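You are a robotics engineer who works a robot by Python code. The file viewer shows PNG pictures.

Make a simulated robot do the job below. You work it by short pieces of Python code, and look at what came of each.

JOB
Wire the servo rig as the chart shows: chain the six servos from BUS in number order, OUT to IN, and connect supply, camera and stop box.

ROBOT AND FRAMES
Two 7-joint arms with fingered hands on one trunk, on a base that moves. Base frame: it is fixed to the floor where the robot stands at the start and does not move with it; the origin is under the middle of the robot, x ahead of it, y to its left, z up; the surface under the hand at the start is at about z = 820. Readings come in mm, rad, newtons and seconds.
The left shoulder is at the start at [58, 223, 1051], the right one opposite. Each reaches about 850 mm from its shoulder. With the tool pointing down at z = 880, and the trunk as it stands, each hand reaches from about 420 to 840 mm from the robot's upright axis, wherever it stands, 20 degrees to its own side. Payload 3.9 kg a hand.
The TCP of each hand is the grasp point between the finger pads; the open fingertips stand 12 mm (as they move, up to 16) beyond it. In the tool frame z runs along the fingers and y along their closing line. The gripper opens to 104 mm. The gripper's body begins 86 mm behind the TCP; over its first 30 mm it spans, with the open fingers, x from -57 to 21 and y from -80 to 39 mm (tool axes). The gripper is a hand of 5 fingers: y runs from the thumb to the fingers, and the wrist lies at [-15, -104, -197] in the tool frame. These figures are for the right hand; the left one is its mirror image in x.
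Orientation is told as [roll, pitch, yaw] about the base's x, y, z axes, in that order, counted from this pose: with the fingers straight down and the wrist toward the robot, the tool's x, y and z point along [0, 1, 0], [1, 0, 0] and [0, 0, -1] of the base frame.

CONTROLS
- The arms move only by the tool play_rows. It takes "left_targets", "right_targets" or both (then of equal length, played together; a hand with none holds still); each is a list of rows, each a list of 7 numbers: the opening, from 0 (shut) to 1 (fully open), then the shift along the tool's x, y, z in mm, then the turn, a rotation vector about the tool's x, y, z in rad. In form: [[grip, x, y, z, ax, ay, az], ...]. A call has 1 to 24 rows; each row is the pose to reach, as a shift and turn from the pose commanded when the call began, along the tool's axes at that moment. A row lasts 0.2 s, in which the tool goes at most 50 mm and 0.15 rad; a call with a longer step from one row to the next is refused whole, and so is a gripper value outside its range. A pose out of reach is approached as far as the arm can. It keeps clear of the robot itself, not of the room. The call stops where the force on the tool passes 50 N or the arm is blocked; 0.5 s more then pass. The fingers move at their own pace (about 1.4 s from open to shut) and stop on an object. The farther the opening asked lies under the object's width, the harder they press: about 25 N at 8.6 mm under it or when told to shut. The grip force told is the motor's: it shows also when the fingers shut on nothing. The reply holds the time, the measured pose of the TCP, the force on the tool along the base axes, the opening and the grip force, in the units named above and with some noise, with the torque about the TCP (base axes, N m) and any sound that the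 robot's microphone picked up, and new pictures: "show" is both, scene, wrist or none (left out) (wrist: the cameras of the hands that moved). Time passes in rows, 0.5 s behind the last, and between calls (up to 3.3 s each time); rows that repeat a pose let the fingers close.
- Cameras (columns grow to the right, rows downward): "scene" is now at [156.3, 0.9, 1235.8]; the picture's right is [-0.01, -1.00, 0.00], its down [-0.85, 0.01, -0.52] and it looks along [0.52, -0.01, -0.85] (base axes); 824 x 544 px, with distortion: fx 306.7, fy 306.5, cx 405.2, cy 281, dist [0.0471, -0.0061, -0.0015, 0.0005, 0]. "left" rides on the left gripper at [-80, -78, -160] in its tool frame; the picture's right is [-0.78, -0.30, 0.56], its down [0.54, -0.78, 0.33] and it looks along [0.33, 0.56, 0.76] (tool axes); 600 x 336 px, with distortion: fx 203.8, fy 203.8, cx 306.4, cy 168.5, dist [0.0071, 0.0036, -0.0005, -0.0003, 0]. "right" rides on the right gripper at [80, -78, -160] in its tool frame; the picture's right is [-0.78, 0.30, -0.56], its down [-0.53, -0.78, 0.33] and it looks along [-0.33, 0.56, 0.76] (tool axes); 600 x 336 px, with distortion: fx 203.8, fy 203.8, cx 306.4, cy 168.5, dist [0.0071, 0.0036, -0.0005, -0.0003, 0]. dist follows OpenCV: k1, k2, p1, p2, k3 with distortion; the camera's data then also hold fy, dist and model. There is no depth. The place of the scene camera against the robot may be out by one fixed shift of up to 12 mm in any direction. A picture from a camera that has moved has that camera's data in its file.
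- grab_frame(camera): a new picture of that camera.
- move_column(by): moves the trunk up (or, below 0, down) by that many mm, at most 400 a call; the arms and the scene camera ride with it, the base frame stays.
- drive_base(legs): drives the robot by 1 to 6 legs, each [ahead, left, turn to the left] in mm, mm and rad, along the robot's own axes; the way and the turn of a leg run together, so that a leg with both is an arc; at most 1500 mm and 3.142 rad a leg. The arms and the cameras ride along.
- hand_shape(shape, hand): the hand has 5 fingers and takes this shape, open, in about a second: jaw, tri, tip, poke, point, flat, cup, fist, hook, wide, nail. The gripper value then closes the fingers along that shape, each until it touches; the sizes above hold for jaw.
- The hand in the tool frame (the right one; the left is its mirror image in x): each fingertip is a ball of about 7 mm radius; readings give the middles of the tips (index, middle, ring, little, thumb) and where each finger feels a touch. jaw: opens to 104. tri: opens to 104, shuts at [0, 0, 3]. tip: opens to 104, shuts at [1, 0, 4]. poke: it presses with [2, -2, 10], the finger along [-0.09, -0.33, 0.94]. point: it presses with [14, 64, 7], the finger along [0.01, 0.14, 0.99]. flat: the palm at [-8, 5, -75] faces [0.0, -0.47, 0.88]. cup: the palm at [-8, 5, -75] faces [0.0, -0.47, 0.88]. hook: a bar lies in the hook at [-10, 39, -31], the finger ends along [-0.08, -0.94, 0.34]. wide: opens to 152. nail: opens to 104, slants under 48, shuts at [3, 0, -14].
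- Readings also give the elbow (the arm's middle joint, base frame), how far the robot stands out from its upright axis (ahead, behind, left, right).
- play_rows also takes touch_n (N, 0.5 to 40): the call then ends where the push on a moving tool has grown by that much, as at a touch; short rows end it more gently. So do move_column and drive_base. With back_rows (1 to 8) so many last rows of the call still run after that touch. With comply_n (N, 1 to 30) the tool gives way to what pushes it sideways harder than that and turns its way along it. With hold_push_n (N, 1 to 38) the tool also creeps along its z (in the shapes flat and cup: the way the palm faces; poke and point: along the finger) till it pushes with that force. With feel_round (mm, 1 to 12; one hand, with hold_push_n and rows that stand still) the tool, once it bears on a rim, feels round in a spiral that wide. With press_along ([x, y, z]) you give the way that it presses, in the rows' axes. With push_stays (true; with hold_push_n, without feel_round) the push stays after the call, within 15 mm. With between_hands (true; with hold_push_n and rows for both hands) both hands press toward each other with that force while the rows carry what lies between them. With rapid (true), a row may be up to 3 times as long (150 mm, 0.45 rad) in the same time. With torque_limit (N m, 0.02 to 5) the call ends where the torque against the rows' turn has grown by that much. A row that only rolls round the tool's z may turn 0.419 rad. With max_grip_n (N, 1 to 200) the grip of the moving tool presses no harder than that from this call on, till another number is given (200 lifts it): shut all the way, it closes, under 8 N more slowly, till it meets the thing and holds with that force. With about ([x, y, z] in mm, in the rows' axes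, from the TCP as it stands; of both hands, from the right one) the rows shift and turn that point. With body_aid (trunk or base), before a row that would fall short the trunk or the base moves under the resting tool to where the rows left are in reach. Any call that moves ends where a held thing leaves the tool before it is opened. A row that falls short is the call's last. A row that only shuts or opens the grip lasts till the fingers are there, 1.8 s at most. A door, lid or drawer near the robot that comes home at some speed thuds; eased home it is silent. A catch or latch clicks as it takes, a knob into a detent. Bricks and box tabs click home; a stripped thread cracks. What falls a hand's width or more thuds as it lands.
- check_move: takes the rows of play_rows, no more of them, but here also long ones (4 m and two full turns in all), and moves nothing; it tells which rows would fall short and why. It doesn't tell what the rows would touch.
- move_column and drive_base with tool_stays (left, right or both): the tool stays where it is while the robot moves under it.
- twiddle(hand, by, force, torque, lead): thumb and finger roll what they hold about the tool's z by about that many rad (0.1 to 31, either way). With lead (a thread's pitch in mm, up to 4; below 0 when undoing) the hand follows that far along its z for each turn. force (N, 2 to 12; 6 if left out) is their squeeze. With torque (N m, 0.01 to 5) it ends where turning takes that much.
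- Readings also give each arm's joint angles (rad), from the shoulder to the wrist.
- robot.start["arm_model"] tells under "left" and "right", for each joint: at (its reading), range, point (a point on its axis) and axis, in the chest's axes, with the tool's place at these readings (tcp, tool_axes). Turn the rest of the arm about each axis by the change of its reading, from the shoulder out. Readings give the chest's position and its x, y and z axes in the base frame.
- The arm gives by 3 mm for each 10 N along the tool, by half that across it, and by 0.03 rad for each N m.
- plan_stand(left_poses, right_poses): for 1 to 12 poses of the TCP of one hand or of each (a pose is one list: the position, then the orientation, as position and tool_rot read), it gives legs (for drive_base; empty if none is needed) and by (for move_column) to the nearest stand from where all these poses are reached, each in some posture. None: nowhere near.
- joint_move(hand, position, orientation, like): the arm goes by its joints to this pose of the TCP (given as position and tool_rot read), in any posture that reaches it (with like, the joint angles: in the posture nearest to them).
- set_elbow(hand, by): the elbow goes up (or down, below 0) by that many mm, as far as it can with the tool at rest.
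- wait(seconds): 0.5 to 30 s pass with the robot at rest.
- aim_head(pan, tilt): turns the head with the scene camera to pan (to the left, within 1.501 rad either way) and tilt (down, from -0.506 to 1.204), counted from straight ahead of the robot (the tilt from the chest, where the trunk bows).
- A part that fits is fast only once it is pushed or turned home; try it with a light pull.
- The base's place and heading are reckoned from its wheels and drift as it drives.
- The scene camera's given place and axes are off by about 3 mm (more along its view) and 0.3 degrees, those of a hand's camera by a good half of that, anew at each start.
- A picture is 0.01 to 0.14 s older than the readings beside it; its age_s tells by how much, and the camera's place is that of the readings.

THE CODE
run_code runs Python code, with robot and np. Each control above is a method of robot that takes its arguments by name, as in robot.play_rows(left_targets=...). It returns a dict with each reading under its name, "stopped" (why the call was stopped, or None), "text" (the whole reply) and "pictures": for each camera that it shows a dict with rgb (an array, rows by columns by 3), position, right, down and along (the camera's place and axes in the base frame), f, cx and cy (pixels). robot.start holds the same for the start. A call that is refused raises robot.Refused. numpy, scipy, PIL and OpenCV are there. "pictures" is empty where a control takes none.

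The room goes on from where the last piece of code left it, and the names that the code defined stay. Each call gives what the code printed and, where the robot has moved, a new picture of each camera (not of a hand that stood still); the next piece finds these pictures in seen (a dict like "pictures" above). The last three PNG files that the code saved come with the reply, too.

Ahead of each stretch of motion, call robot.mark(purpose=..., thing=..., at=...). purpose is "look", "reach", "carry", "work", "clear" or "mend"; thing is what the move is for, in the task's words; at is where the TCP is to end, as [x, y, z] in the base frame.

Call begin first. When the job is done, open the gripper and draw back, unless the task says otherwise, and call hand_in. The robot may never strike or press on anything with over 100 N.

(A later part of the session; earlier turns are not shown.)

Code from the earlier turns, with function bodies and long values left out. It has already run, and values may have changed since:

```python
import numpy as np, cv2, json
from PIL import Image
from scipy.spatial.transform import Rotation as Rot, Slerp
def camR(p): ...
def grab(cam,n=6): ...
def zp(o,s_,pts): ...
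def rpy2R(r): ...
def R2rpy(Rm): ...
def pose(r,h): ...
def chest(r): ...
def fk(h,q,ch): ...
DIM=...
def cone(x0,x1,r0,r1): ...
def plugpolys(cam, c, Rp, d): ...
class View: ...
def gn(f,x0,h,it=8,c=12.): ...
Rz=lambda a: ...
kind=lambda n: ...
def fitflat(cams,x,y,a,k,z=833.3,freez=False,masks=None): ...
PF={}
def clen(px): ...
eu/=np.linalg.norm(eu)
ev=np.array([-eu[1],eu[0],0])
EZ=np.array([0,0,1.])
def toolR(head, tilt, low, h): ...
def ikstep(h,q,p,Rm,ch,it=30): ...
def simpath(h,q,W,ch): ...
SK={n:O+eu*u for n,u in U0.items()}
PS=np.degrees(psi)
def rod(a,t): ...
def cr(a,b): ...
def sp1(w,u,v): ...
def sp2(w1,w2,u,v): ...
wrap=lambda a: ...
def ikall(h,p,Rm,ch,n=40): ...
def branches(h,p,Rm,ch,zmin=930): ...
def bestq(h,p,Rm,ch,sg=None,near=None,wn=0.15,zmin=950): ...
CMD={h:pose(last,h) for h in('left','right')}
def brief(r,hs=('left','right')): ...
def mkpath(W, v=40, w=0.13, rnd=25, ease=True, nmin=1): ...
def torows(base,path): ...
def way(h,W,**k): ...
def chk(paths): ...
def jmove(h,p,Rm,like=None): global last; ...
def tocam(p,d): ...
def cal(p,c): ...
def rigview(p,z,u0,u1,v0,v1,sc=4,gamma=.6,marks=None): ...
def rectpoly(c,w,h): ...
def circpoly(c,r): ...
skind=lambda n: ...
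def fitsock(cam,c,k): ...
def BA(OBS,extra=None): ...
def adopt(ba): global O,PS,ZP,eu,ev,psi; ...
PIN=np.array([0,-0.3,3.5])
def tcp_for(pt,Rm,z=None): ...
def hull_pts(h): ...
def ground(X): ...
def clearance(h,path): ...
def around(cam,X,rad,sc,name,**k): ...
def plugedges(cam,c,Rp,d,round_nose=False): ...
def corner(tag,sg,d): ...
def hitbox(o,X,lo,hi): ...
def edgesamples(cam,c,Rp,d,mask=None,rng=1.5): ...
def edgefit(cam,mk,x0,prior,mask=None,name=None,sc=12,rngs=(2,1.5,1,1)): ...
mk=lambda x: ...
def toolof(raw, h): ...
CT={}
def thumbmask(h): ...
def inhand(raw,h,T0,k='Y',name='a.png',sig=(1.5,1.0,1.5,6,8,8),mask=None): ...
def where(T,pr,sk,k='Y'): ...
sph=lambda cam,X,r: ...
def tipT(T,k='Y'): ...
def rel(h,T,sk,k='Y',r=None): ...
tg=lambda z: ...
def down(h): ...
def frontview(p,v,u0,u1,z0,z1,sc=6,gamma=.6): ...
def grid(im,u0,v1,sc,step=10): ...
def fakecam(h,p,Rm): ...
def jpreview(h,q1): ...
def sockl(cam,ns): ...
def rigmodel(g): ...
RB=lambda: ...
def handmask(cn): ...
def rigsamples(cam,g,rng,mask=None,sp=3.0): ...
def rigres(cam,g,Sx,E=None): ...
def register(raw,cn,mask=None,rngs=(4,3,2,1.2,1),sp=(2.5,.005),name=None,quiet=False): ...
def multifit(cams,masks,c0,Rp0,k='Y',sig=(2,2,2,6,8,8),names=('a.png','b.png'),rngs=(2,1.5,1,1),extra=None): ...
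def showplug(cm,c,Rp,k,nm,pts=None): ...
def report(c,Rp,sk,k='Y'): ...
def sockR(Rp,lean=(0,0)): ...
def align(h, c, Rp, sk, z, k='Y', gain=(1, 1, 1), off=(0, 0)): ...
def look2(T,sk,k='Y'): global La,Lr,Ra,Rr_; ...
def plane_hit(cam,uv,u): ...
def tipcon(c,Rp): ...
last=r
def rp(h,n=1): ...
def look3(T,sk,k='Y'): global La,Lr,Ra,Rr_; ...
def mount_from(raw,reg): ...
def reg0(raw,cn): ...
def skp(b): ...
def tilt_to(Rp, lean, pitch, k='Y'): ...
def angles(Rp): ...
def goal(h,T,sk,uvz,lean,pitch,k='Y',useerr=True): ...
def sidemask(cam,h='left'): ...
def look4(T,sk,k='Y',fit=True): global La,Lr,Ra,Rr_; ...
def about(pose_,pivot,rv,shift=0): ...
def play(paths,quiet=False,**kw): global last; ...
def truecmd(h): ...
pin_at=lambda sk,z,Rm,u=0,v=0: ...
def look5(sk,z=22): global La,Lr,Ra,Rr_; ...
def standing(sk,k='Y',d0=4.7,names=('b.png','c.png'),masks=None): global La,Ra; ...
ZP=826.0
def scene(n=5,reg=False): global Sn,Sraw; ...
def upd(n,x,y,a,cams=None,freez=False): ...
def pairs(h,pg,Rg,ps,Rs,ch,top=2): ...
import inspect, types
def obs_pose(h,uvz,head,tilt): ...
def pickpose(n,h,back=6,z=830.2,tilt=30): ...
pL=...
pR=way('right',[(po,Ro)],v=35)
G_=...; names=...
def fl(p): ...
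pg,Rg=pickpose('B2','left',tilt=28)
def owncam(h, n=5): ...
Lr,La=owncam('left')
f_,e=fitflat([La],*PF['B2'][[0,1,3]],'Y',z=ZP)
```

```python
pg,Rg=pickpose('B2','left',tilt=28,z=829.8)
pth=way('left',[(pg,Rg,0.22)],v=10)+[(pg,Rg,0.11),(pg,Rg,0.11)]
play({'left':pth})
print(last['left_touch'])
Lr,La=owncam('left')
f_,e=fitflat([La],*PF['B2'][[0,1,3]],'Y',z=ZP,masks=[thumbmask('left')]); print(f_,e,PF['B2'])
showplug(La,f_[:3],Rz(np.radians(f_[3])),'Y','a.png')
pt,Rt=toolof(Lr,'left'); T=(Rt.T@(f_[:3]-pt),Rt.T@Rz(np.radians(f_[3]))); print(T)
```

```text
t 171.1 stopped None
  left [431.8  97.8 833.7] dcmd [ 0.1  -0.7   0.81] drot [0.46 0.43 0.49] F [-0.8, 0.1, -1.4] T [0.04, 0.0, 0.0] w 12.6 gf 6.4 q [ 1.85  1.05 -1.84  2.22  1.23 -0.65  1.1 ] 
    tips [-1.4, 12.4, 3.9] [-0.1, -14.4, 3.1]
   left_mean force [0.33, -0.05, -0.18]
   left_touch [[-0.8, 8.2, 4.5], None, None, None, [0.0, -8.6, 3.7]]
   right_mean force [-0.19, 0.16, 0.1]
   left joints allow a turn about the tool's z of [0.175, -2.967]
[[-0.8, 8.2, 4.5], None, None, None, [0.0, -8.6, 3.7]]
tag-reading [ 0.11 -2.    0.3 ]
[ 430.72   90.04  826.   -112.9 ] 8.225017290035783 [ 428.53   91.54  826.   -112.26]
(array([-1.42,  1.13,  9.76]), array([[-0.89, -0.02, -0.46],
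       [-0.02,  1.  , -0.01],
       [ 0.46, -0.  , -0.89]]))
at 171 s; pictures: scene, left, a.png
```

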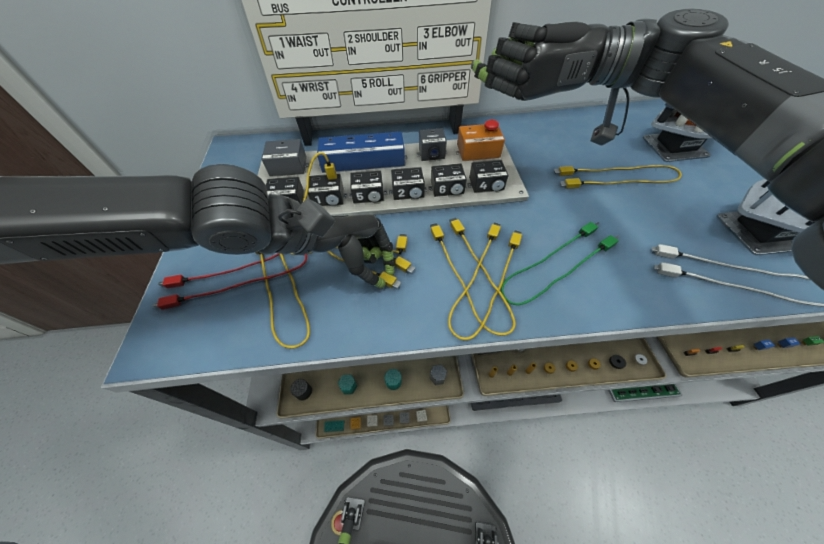

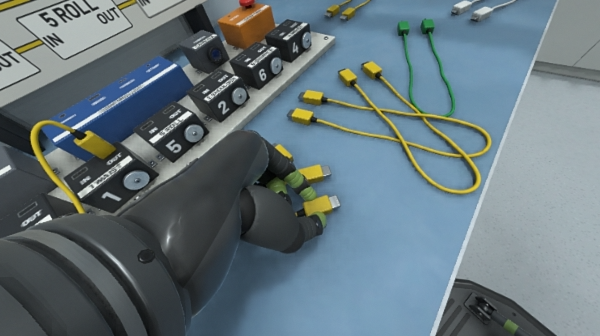

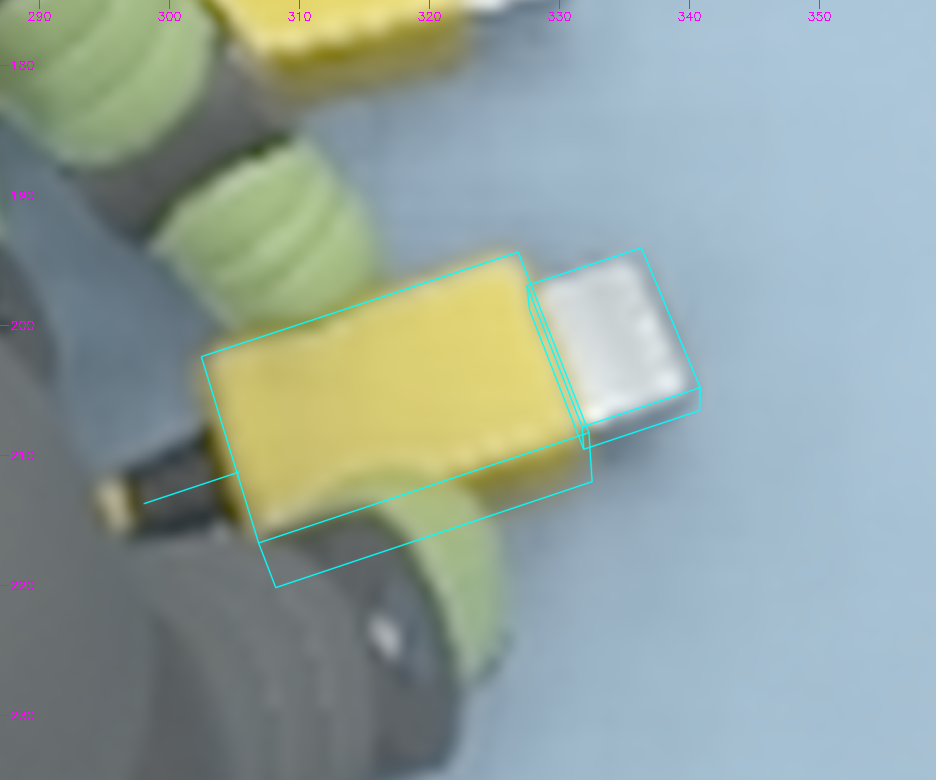

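```python
robot.mark(purpose="mend",thing="yellow lead's plug (for servo 5 OUT)",at=fl(pg-EZ*2.4))
pg2=pg-EZ*2.4
play({'left':[(pg,Rg,0.19),(pg2,Rg,0.19),(pg2,Rg,0.19),(pg2,Rg,0.095),(pg2,Rg,0.095)]})
Lr,La=owncam('left')
f_,e=fitflat([La],*f_[[0,1,3]],'Y',z=ZP,masks=[thumbmask('left')]); print(f_,e,PF['B2'])
showplug(La,f_[:3],Rz(np.radians(f_[3])),'Y','a.png')
pt,Rt=toolof(Lr,'left'); T=(Rt.T@(f_[:3]-pt),Rt.T@Rz(np.radians(f_[3]))); print(T)
```

```text
t 173.7 stopped None
  left [432.6  97.9 830.1] dcmd [ 0.9  -0.6  -0.39] drot [0.46 0.43 0.49] F [0.3, -0.6, 1.4] T [-0.05, 0.0, 0.01] w 14.9 gf 12.9 q [ 1.85  1.05 -1.84  2.22  1.23 -0.65  1.11] 
    tips [-0.9, 12.1, 3.7] [0.5, -13.1, 2.4]
   left_mean force [0.22, 0.15, 2.16]
   left_touch [[0.1, 9.9, 4.1], None, None, None, [0.5, -8.8, 3.5]]
   right_mean force [0.04, -0.25, 0.1]
   left joints allow a turn about the tool's z of [0.175, -2.967]
tag-reading [-0.71 -1.2   1.46]
[ 430.96   90.57  826.   -113.17] 7.250789127708242 [ 428.53   91.54  826.   -112.26]
(array([-2.75,  1.47,  7.72]), array([[-0.88, -0.03, -0.47],
       [-0.02,  1.  , -0.01],
       [ 0.47,  0.  , -0.88]]))
at 174 s; pictures: scene, a.png
```

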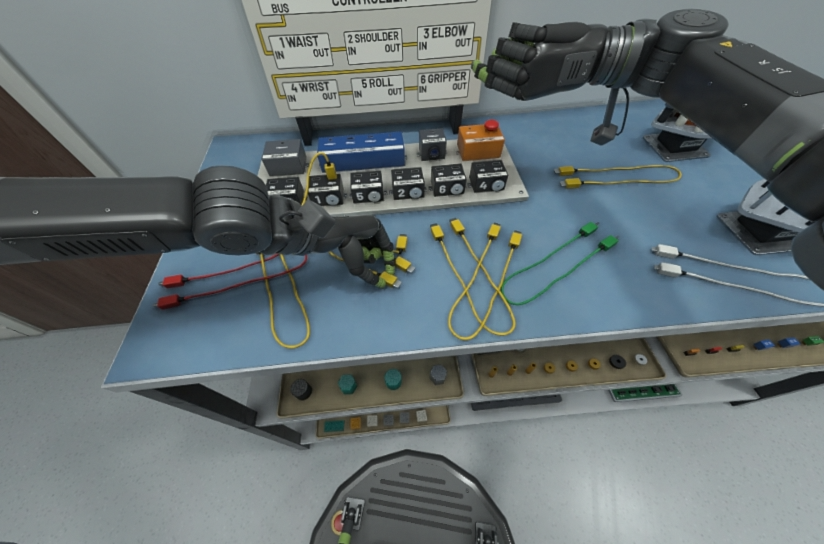

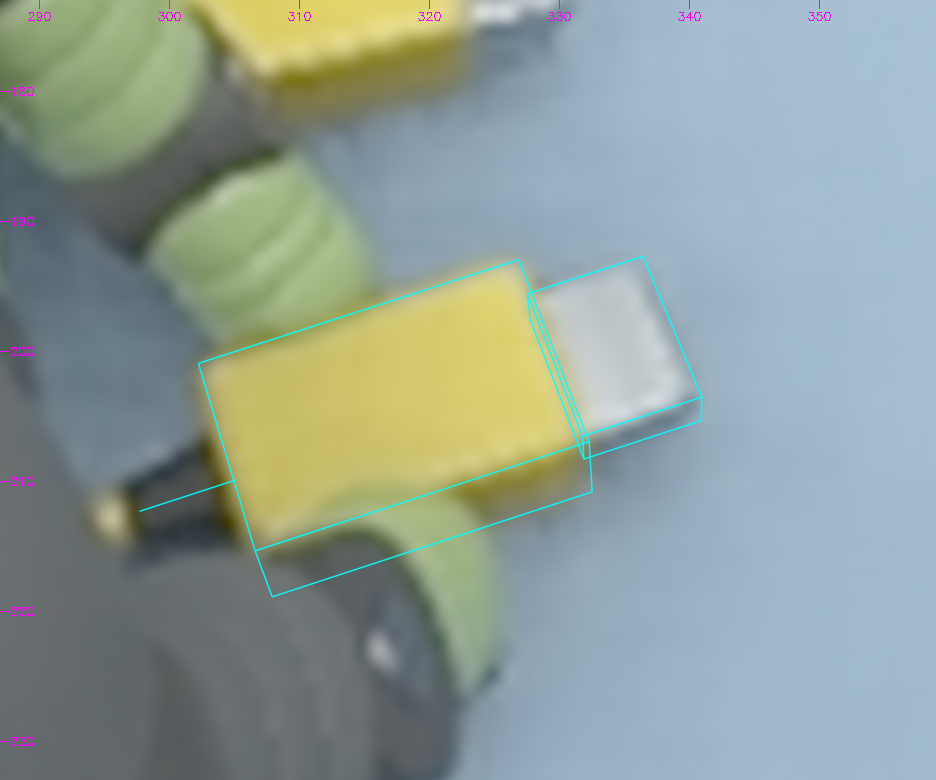

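```python
tags=[]
for i in range(5):
    r_=robot.grab_frame(camera='left'); tags.append(toolof(r_['pictures']['left'],'left')[0])
print(np.array(tags)); print([k for k in r_ if k!='pictures']); print(r_['text'])
print(CMD['left'][0], truecmd('left'))
print(fk('left',np.array(last['left_joint angles']),chest(last))[0])
```

```text
[[431.89  96.7  831.56]
 [431.89  96.7  831.56]
 [431.89  96.7  831.56]
 [431.89  96.7  831.56]
 [431.89  96.7  831.56]]
['stopped', 'text', 'taken']
taken
[431.7   98.5  830.49] [432.48  97.91 831.64]
[432.39  95.98 832.41]
at 174 s; pictures: scene
```

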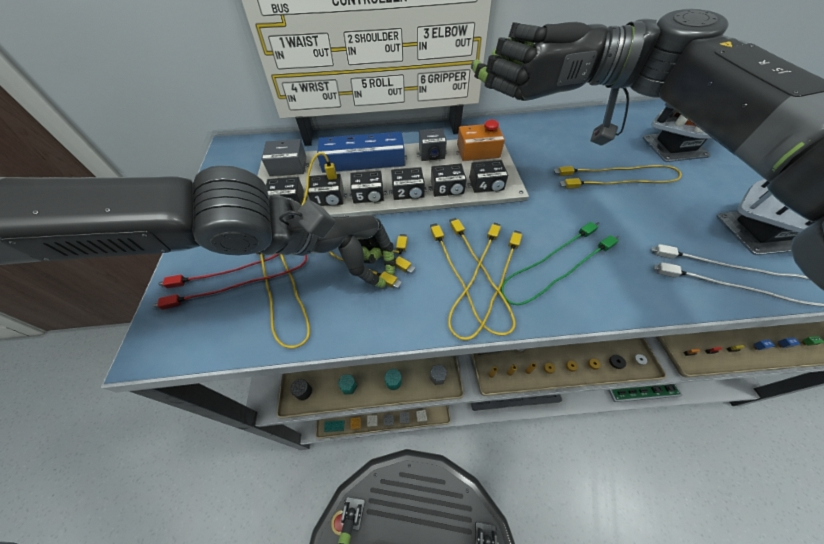

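```python
def slerp(Ra_,Rb_,t): return Rot.from_rotvec(t*Rot.from_matrix(Rb_@Ra_.T).as_rotvec()).as_matrix()@Ra_
def upright(T,sk,uvz,lean=0,pitch=0,k='Y',ref=None):
    # tool pose that puts the nose tip at uvz from the socket mouth
    Rw=tilt_to(ref@T[1],lean,pitch)@T[1].T; return sk+np.array(uvz)@RB()-Rw@tipT(T,k),Rw
h='left'; CMD[h]=(truecmd(h),CMD[h][1])
sk=SK['5O']; Tt=(T[0]-[0,1.5,0],T[1])
ph,Rh=upright(Tt,sk,(0,0,5),ref=toolR(PS,60,'index',h)); pc,Rc_=CMD[h]
pth=way(h,[(pc+EZ*40+[8,3,0],slerp(Rc_,Rh,.08)),(ph-ev*70+EZ*25,slerp(Rc_,Rh,.72)),(ph-ev*10+EZ*16,Rh),(ph,Rh)],v=30,w=0.12,rnd=20)
clearance(h,pth); print(np.array([RB()@(p+Rm@tipT(T)-sk) for p,Rm,g in pth]).round()[::2].tolist()); chk({h:pth});
```

```text
min clearance [ 54. 127. 100.  27.  25.  32.  63.  36.  97.  59.  93. 103.]
[[25.0, -219.0, -27.0], [22.0, -199.0, -1.0], [19.0, -173.0, 6.0], [15.0, -145.0, 12.0], [11.0, -116.0, 20.0], [8.0, -86.0, 29.0], [5.0, -54.0, 26.0], [2.0, -20.0, 22.0], [1.0, 0.0, 5.0]]
17 rows: every row is in reach
left fingertips at the last pose, as now bent (base frame): [[632.0, 139.0, 896.0], [583.0, 143.0, 932.0], [583.0, 147.0, 948.0], [583.0, 147.0, 962.0], [625.0, 164.0, 897.0]]
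at 174 s; pictures: scene
```

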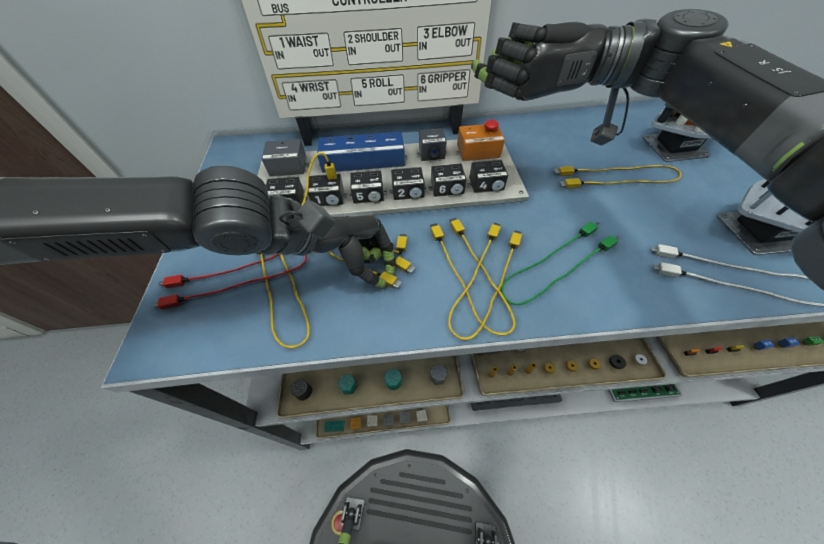

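```python
robot.mark(purpose="carry",thing="yellow lead's plug to servo 5 OUT",at=fl(ph-EZ*9.5))
play({h:pth})
Lr=grab('left',6); Rr_=grab('right',6)
La=register(Lr,'left',sp=(1.5,.003)); Ra=register(Rr_,'right',rngs=(5,3,2,1.2,1))
T1=inhand(Lr,'left',T,name=None,sig=(1,1,1,4,6,6))
def inworld(T,raw,reg,h):
    # carry a camera-relative plug pose over to the rig-registered camera
    pt,Rt=toolof(raw,h); c0=cal(raw,h); D=camR(reg)@camR(c0).T
    return reg['position']+D@(pt+Rt@T[0]-c0['position']),D@Rt@T[1]
for T_ in(T,T1):
    c,Rp=inworld(T_,Lr,La,'left'); report(c,Rp,sk); print(angles(Rp))
showplug(La,c,Rp,'Y','a.png'); showplug(Ra,c,Rp,'Y','b.png')
c2,Rp2=multifit([La,Ra],[thumbmask('left'),sidemask(Ra)],c,Rp,'Y',sig=(1.5,1.5,1.5,2,3,3),rngs=(2,1.5,1,1),names=(None,'c.png')); report(c2,Rp2,sk); print(angles(Rp2))
```

```text
t 177.8 stopped None
  left [626.4 149.4 896.8] dcmd [-0.    0.04 -3.12] drot [0.24 0.61 0.68] F [-0.5, 0.1, 0.7] T [0.0, 0.04, -0.04] w 13.6 gf 3.7 q [ 1.93  0.86 -1.95  1.98  0.3  -0.62  0.26] 
    tips [0.0, 13.2, 4.1] [-0.4, -13.7, 3.4]
   left_touch [[-0.7, 8.6, 3.8], None, None, None, [0.4, -8.7, 3.0]]
   left joints allow a turn about the tool's z of [0.698, -4.014]
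register left N 438 med 0.189 shift(u,v,z) [-1.7   1.86 -2.28] turn mrad [ 5.3  -5.05 -9.26]
register right N 413 med 0.16799999999999998 shift(u,v,z) [-2.77 -0.98  0.3 ] turn mrad [-1.64 -0.93 -0.3 ]
in hand: shift [-0.15  0.19 -0.15] +- [0.1  0.32 0.73] turn(roll,pitch,yaw) [-5.31 -3.85 -3.1 ] +- [1.18 2.47 1.13] rms 0.26 50
tip rel socket (u,v,z) [0.88 1.36 2.45] axis [-0.   -0.01 -1.  ] width dir [ 1.  0. -0.]
[ 0.23 -0.26  0.1 ]
tip rel socket (u,v,z) [-0.49 -0.19  2.46] axis [-0.06 -0.07 -1.  ] width dir [ 0.99  0.09 -0.06]
[ 3.14 -4.26  5.29]
shift [-0.08 -0.28  0.6 ] [0.1  0.18 0.22] turn [0.15 3.62 1.69] [0.97 1.07 0.89] [46, 25]
tip rel socket (u,v,z) [-0.2   0.63  2.51] axis [-0.03 -0.01 -1.  ] width dir [ 0.99  0.09 -0.03]
[ 1.79 -0.49  5.2 ]
at 178 s; pictures: scene, left, a.png, b.png, c.png
```

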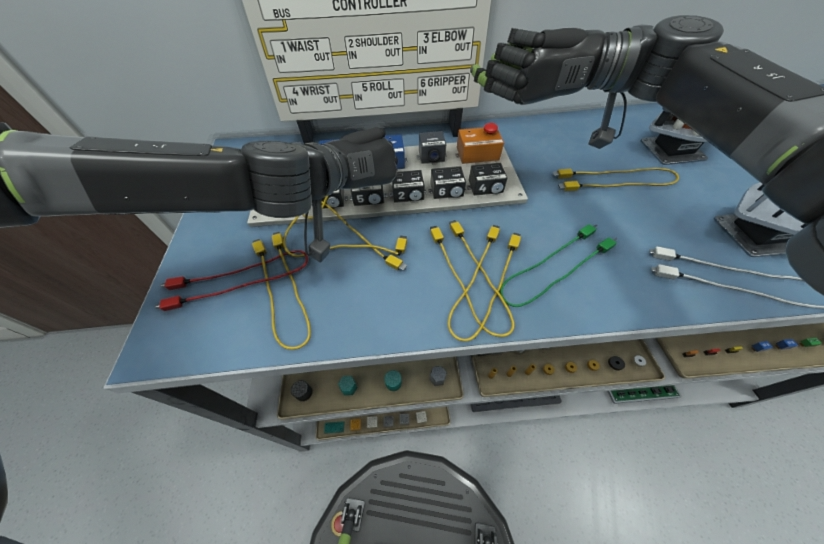

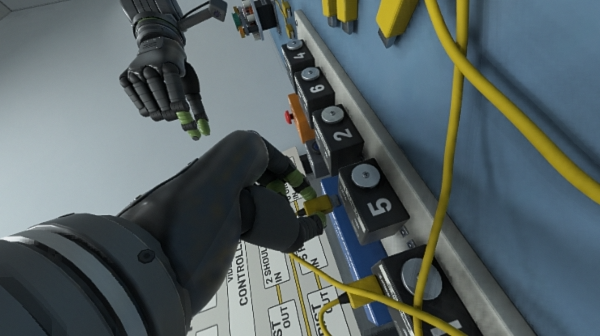

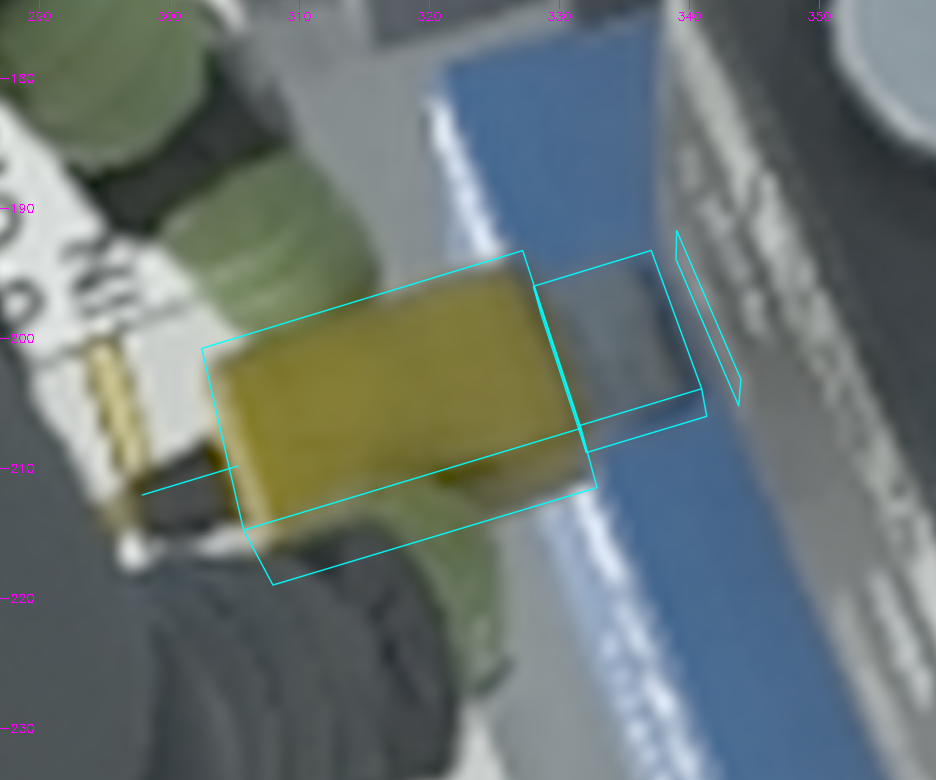

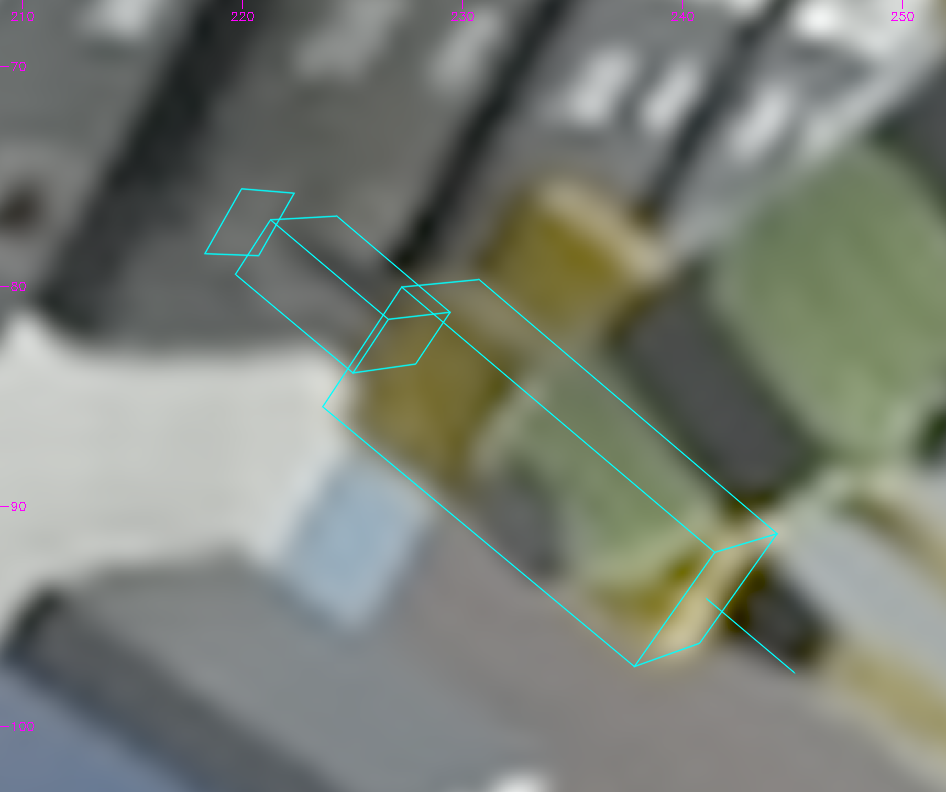

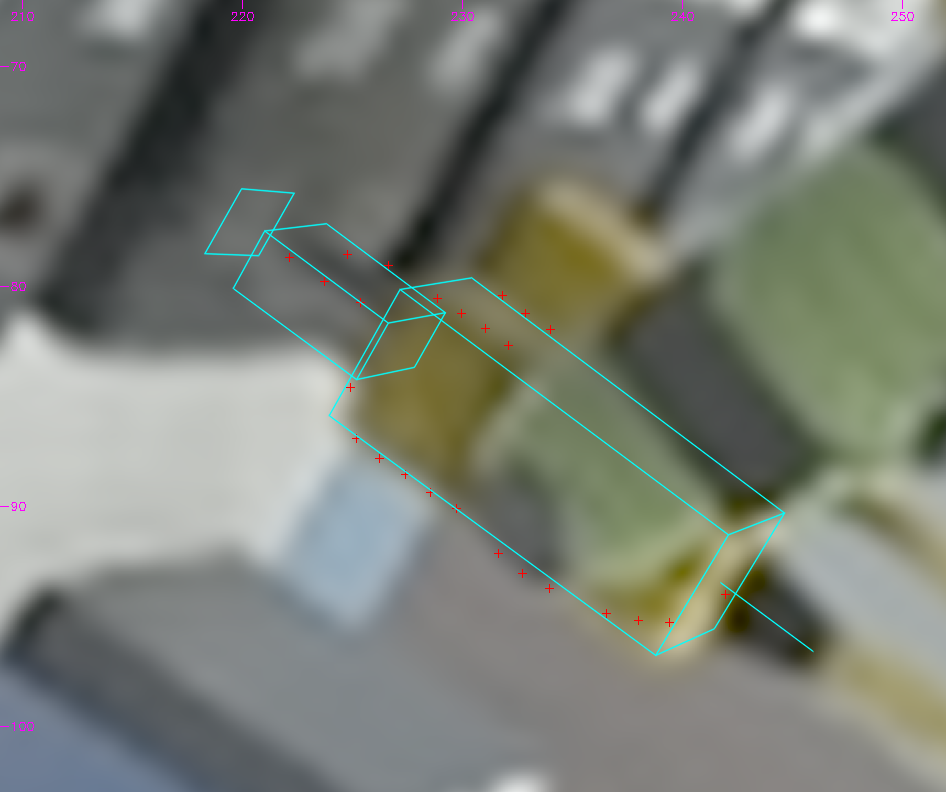

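```python
def nudge(h,c,Rp,sk,uvz,ang=(0,0,0),k='Y',base=None):
    # move CMD so that the measured plug gets its tip at uvz and turns by ang (lean,pitch,roll changes, deg)
    tip=c+Rp[:,0]*(DIM[k]['L']/2+DIM[k]['nl']); a=np.radians(ang); rv=ev*a[0]+eu*a[1]+EZ*a[2]
    return about(base or CMD[h],tip,rv,sk+np.array(uvz)@RB()-tip)
robot.mark(purpose="work",thing="yellow lead's plug into servo 5 OUT",at=fl(pose(last,h)[0]-EZ*11.5))
a1=nudge(h,c2,Rp2,sk,(0,0,1.5),(-1.5,0,-3.5)); a2=nudge(h,c2,Rp2,sk,(0,0,-7.5),(-1.5,0,-3.5))
z_before=pose(last,h)[0].copy()
g=0.085
pth=[(a1[0],a1[1],g)]+[(a1[0]+(a2[0]-a1[0])*t,a2[1],g) for t in np.linspace(0,1,7)[1:]]
play({h:pth},touch_n=4)
print('moved',RB()@(pose(last,h)[0]-z_before))
def looks(T,c,Rp,sk,k='Y',h='left',other=True,sig=(1.5,1.5,1.5,3,4,4)):
    global Lr,Rr_,La,Ra
    o='right' if h=='left' else 'left'
    ra=grab(h,6); A=register(ra,h,quiet=True,sp=(1.5,.003)); cams_=[A]; ms=[thumbmask(h)]
    if other: rb=grab(o,6); B=register(rb,o,quiet=True,rngs=(5,3,2,1.2,1)); cams_.append(B); ms.append(sidemask(B,h))
    c,Rp=inworld(T,ra,A,h); report(c,Rp,sk,k)
    if report(c,Rp,sk,k)[2]<sk[2]: DIM[k]['skipnose']=True
    c,Rp=multifit(cams_,ms,c,Rp,k,sig=sig,rngs=(2.5,1.5,1,1),names=('a.png','b.png')); DIM[k]['skipnose']=False
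    report(c,Rp,sk,k); print('lean,pitch,roll',angles(Rp))
    pt,Rt=toolof(ra,h); c0=cal(ra,h); D=camR(A)@camR(c0).T
    return c,Rp,(Rt.T@(D.T@(c-A['position'])+c0['position']-pt),Rt.T@D.T@Rp)
pt,Rt=toolof(Lr,h); c0=cal(Lr,h); D=camR(La)@camR(c0).T; T2=(Rt.T@(D.T@(c2-La['position'])+c0['position']-pt),Rt.T@D.T@Rp2)
c3,Rp3,T3=looks(T2,c2,Rp2,sk)
```

```text
t 179.7 stopped stopped in row 7 (left hand): the force on the tool changed by as much as was asked; the commanded pose now lies on the row's line, as far along as the tool got
  left [626.  150.4 891.3] dcmd [0. 0. 0.] drot [0. 0. 0.] F [0.7, -0.7, 0.0] T [0.02, -0.04, -0.02] w 13.5 gf 11.0 q [ 1.89  0.9  -1.93  1.97  0.26 -0.52  0.25] 
    tips [-1.2, 13.6, 4.6] [0.8, -13.1, 2.6]
   left_touch [[-1.1, 8.3, 4.0], None, None, None, [0.1, -8.0, 3.2]]
   left joints allow a turn about the tool's z of [0.524, -4.189]
   stopped in row 7 (left hand) the force on the tool changed by as much as was asked; the commanded pose now lies on the row's line, as far along as the tool got
moved [-1.07 -0.15 -5.5 ]
tip rel socket (u,v,z) [ 0.4  -0.03 -3.11] axis [-0.01 -0.01 -1.  ] width dir [ 1.    0.03 -0.01]
tip rel socket (u,v,z) [ 0.4  -0.03 -3.11] axis [-0.01 -0.01 -1.  ] width dir [ 1.    0.03 -0.01]
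shift [-1.18  0.11 -0.2 ] [0.15 0.19 0.21] turn [7.4  1.39 1.02] [1.18 1.21 0.96] [36, 19]
tip rel socket (u,v,z) [ 0.92  0.69 -1.93] axis [ 0.01  0.02 -1.  ] width dir [ 0.99 -0.1   0.01]
lean,pitch,roll [-0.75  0.94 -5.94]
at 180 s; pictures: scene, left, a.png, b.png
```

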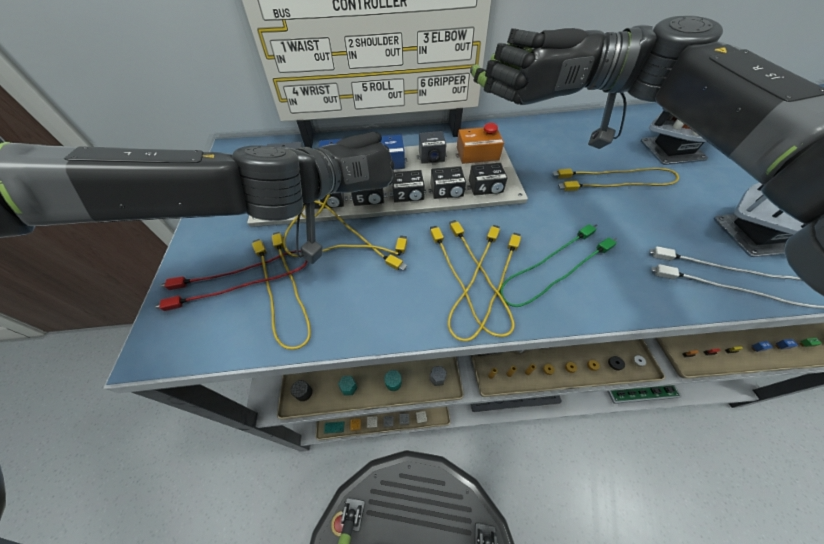

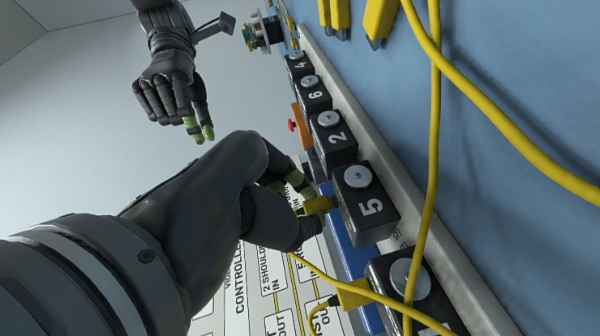

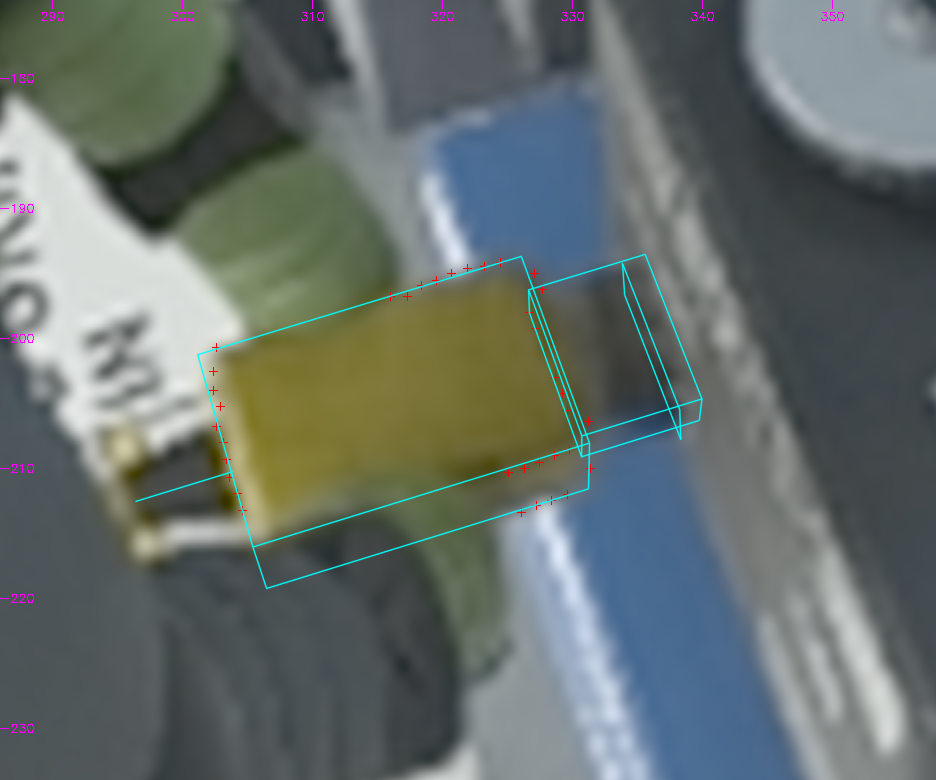

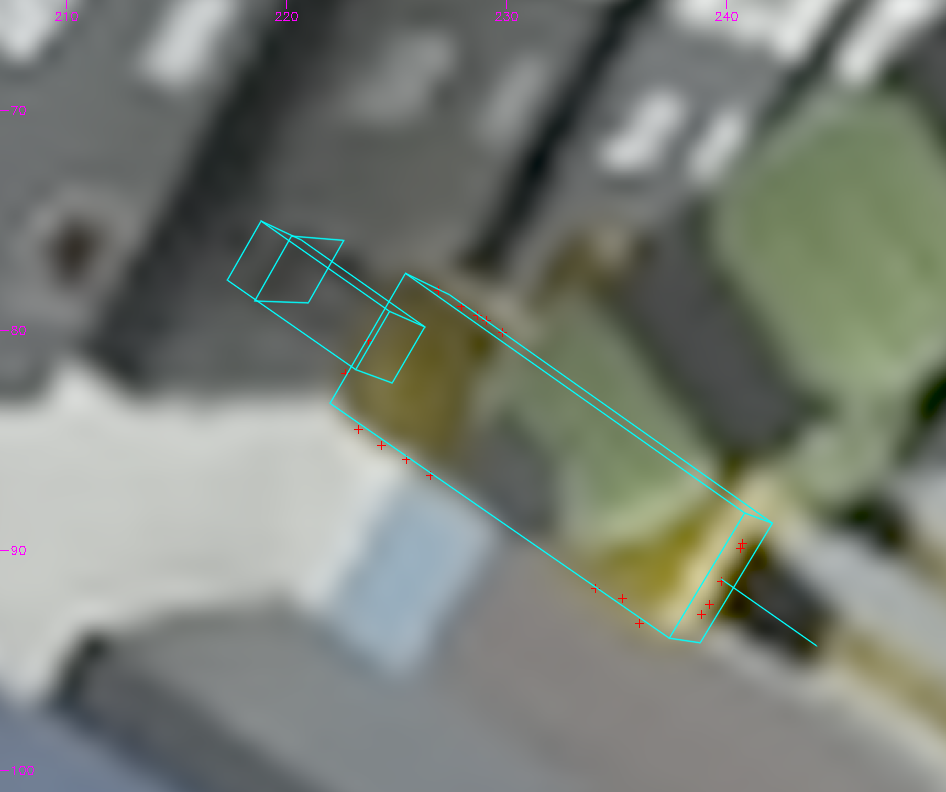

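```python
CMD[h]=(truecmd(h),CMD[h][1])
base=(CMD[h][0].copy(),CMD[h][1].copy()); pv=base[0]+base[1]@PIN
def pushrow(dz,f,g=0.08,du=0):
    p,Rm=about(base,pv,EZ*np.radians(3)*min(1,dz/2)+ev*np.radians(-7*f),-EZ*dz+ev*(2.5*f+.3)+eu*du); return (p,Rm,g)
pth=[pushrow(dz,max(0,(dz-2)/12)) for dz in(1.5,3,5,7,8)]
play({h:pth+[pth[-1]]*2})
c3,Rp3,T3=looks(T2,c2,Rp2,sk,sig=(2.5,1.5,1.5,1.5,4,4))
```

```text
t 181.4 stopped None
  left [627.3 150.7 886.8] dcmd [ 0.58 -1.46  2.95] drot [ 0.12 -0.2   0.06] F [-1.1, 0.8, 6.1] T [0.01, -0.01, -0.02] w 11.8 gf 11.3 q [ 1.8   0.9  -1.85  1.98  0.15 -0.58  0.34] 
    tips [-1.2, 13.6, 4.6] [2.0, -13.5, 2.1]
   left_mean force [-1.66, 0.27, 7.44]
   left_touch [[-0.2, 8.0, 4.1], None, None, None, [0.8, -8.3, 3.3]]
   right_mean force [-0.05, -0.05, 0.3]
   left joints allow a turn about the tool's z of [0.698, -4.189]
tip rel socket (u,v,z) [ 2.01  1.51 -7.15] axis [ 0.06  0.   -1.  ] width dir [0.99 0.08 0.06]
tip rel socket (u,v,z) [ 2.01  1.51 -7.15] axis [ 0.06  0.   -1.  ] width dir [0.99 0.08 0.06]
shift [-1.77 -0.52  0.1 ] [0.14 0.19 0.21] turn [ 5.86 -1.43 -3.88] [1.54 1.17 0.92] [28, 17]
tip rel socket (u,v,z) [-0.05  0.79 -5.43] axis [-0.01 -0.03 -1.  ] width dir [ 1.   -0.03 -0.01]
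lean,pitch,roll [ 0.63 -1.5  -1.46]
at 181 s; pictures: scene, left, a.png, b.png
```

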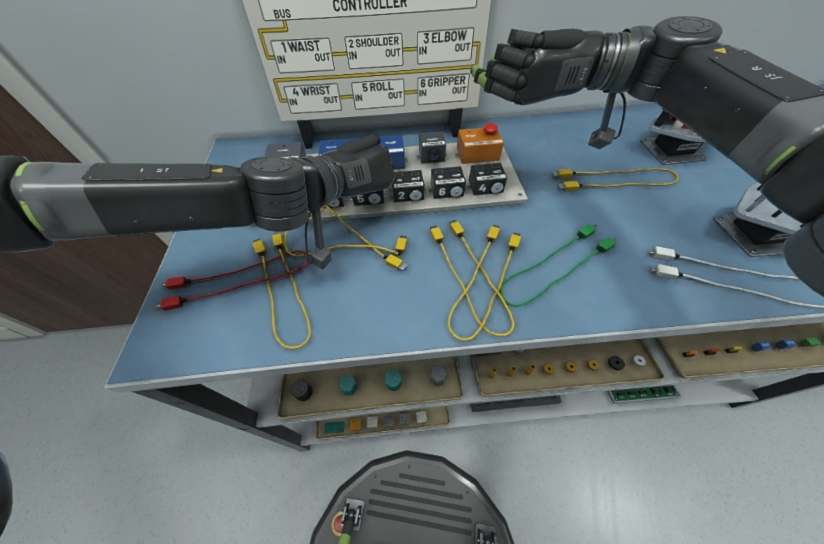

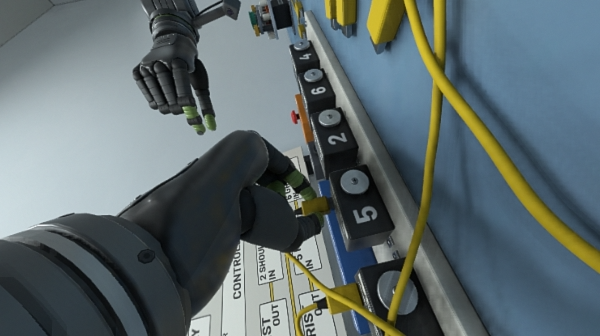

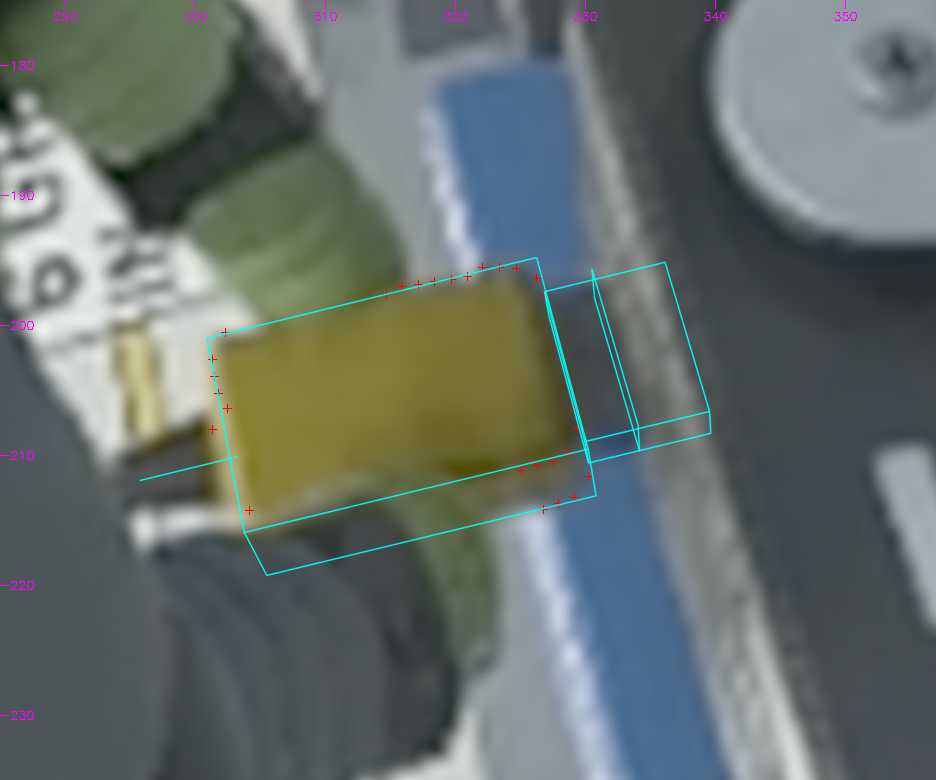

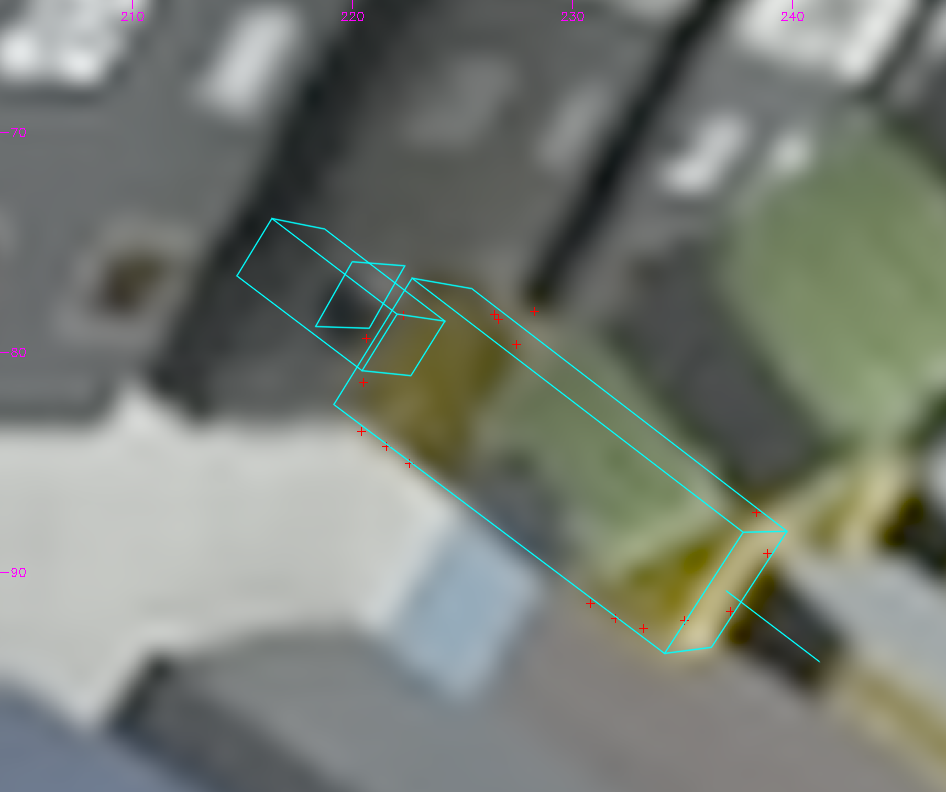

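```python
def pushrow(dz,f,g=0.075,du=0):
    p,Rm=about(base,pv,EZ*np.radians(3)*min(1,dz/2)+ev*np.radians(-7*f),-EZ*dz+ev*(1.5*f+.5)+eu*du); return (p,Rm,g)
pth=[pushrow(dz,max(0,(dz-2)/12)) for dz in(10,12,14,15)]
play({h:pth+[pth[-1]]*1})
c3,Rp3,T3=looks(T3,c2,Rp2,sk,sig=(2.5,1.5,1.5,1.5,4,4))
```

```text
t 182.6 stopped None
  left [626.6 150.5 882.3] dcmd [-0.64 -1.91  5.45] drot [ 0.   -0.16  0.19] F [-3.2, 0.6, 9.1] T [0.06, 0.01, 0.02] w 11.7 gf 11.4 q [ 1.7   0.93 -1.78  1.97  0.04 -0.55  0.42] 
    tips [-1.2, 13.6, 4.6] [2.0, -13.5, 2.1]
   left_touch [[0.3, 9.3, 3.6], None, None, None, [1.8, -7.5, 2.6]]
   left joints allow a turn about the tool's z of [0.698, -4.014]
   heard snap
tip rel socket (u,v,z) [  1.14   0.56 -10.13] axis [ 0.06 -0.02 -1.  ] width dir [ 1.   -0.03  0.06]
tip rel socket (u,v,z) [  1.14   0.56 -10.13] axis [ 0.06 -0.02 -1.  ] width dir [ 1.   -0.03  0.06]
shift [-1.08  0.57 -0.95] [0.08 0.16 0.18] turn [ 2.19 -1.   -2.68] [1.23 0.75 0.65] [46, 25]
tip rel socket (u,v,z) [ 0.64  1.19 -9.07] axis [ 0.01 -0.04 -1.  ] width dir [ 1.   -0.06  0.02]
lean,pitch,roll [-0.77 -2.   -3.69]
at 183 s; pictures: scene, left, a.png, b.png
```

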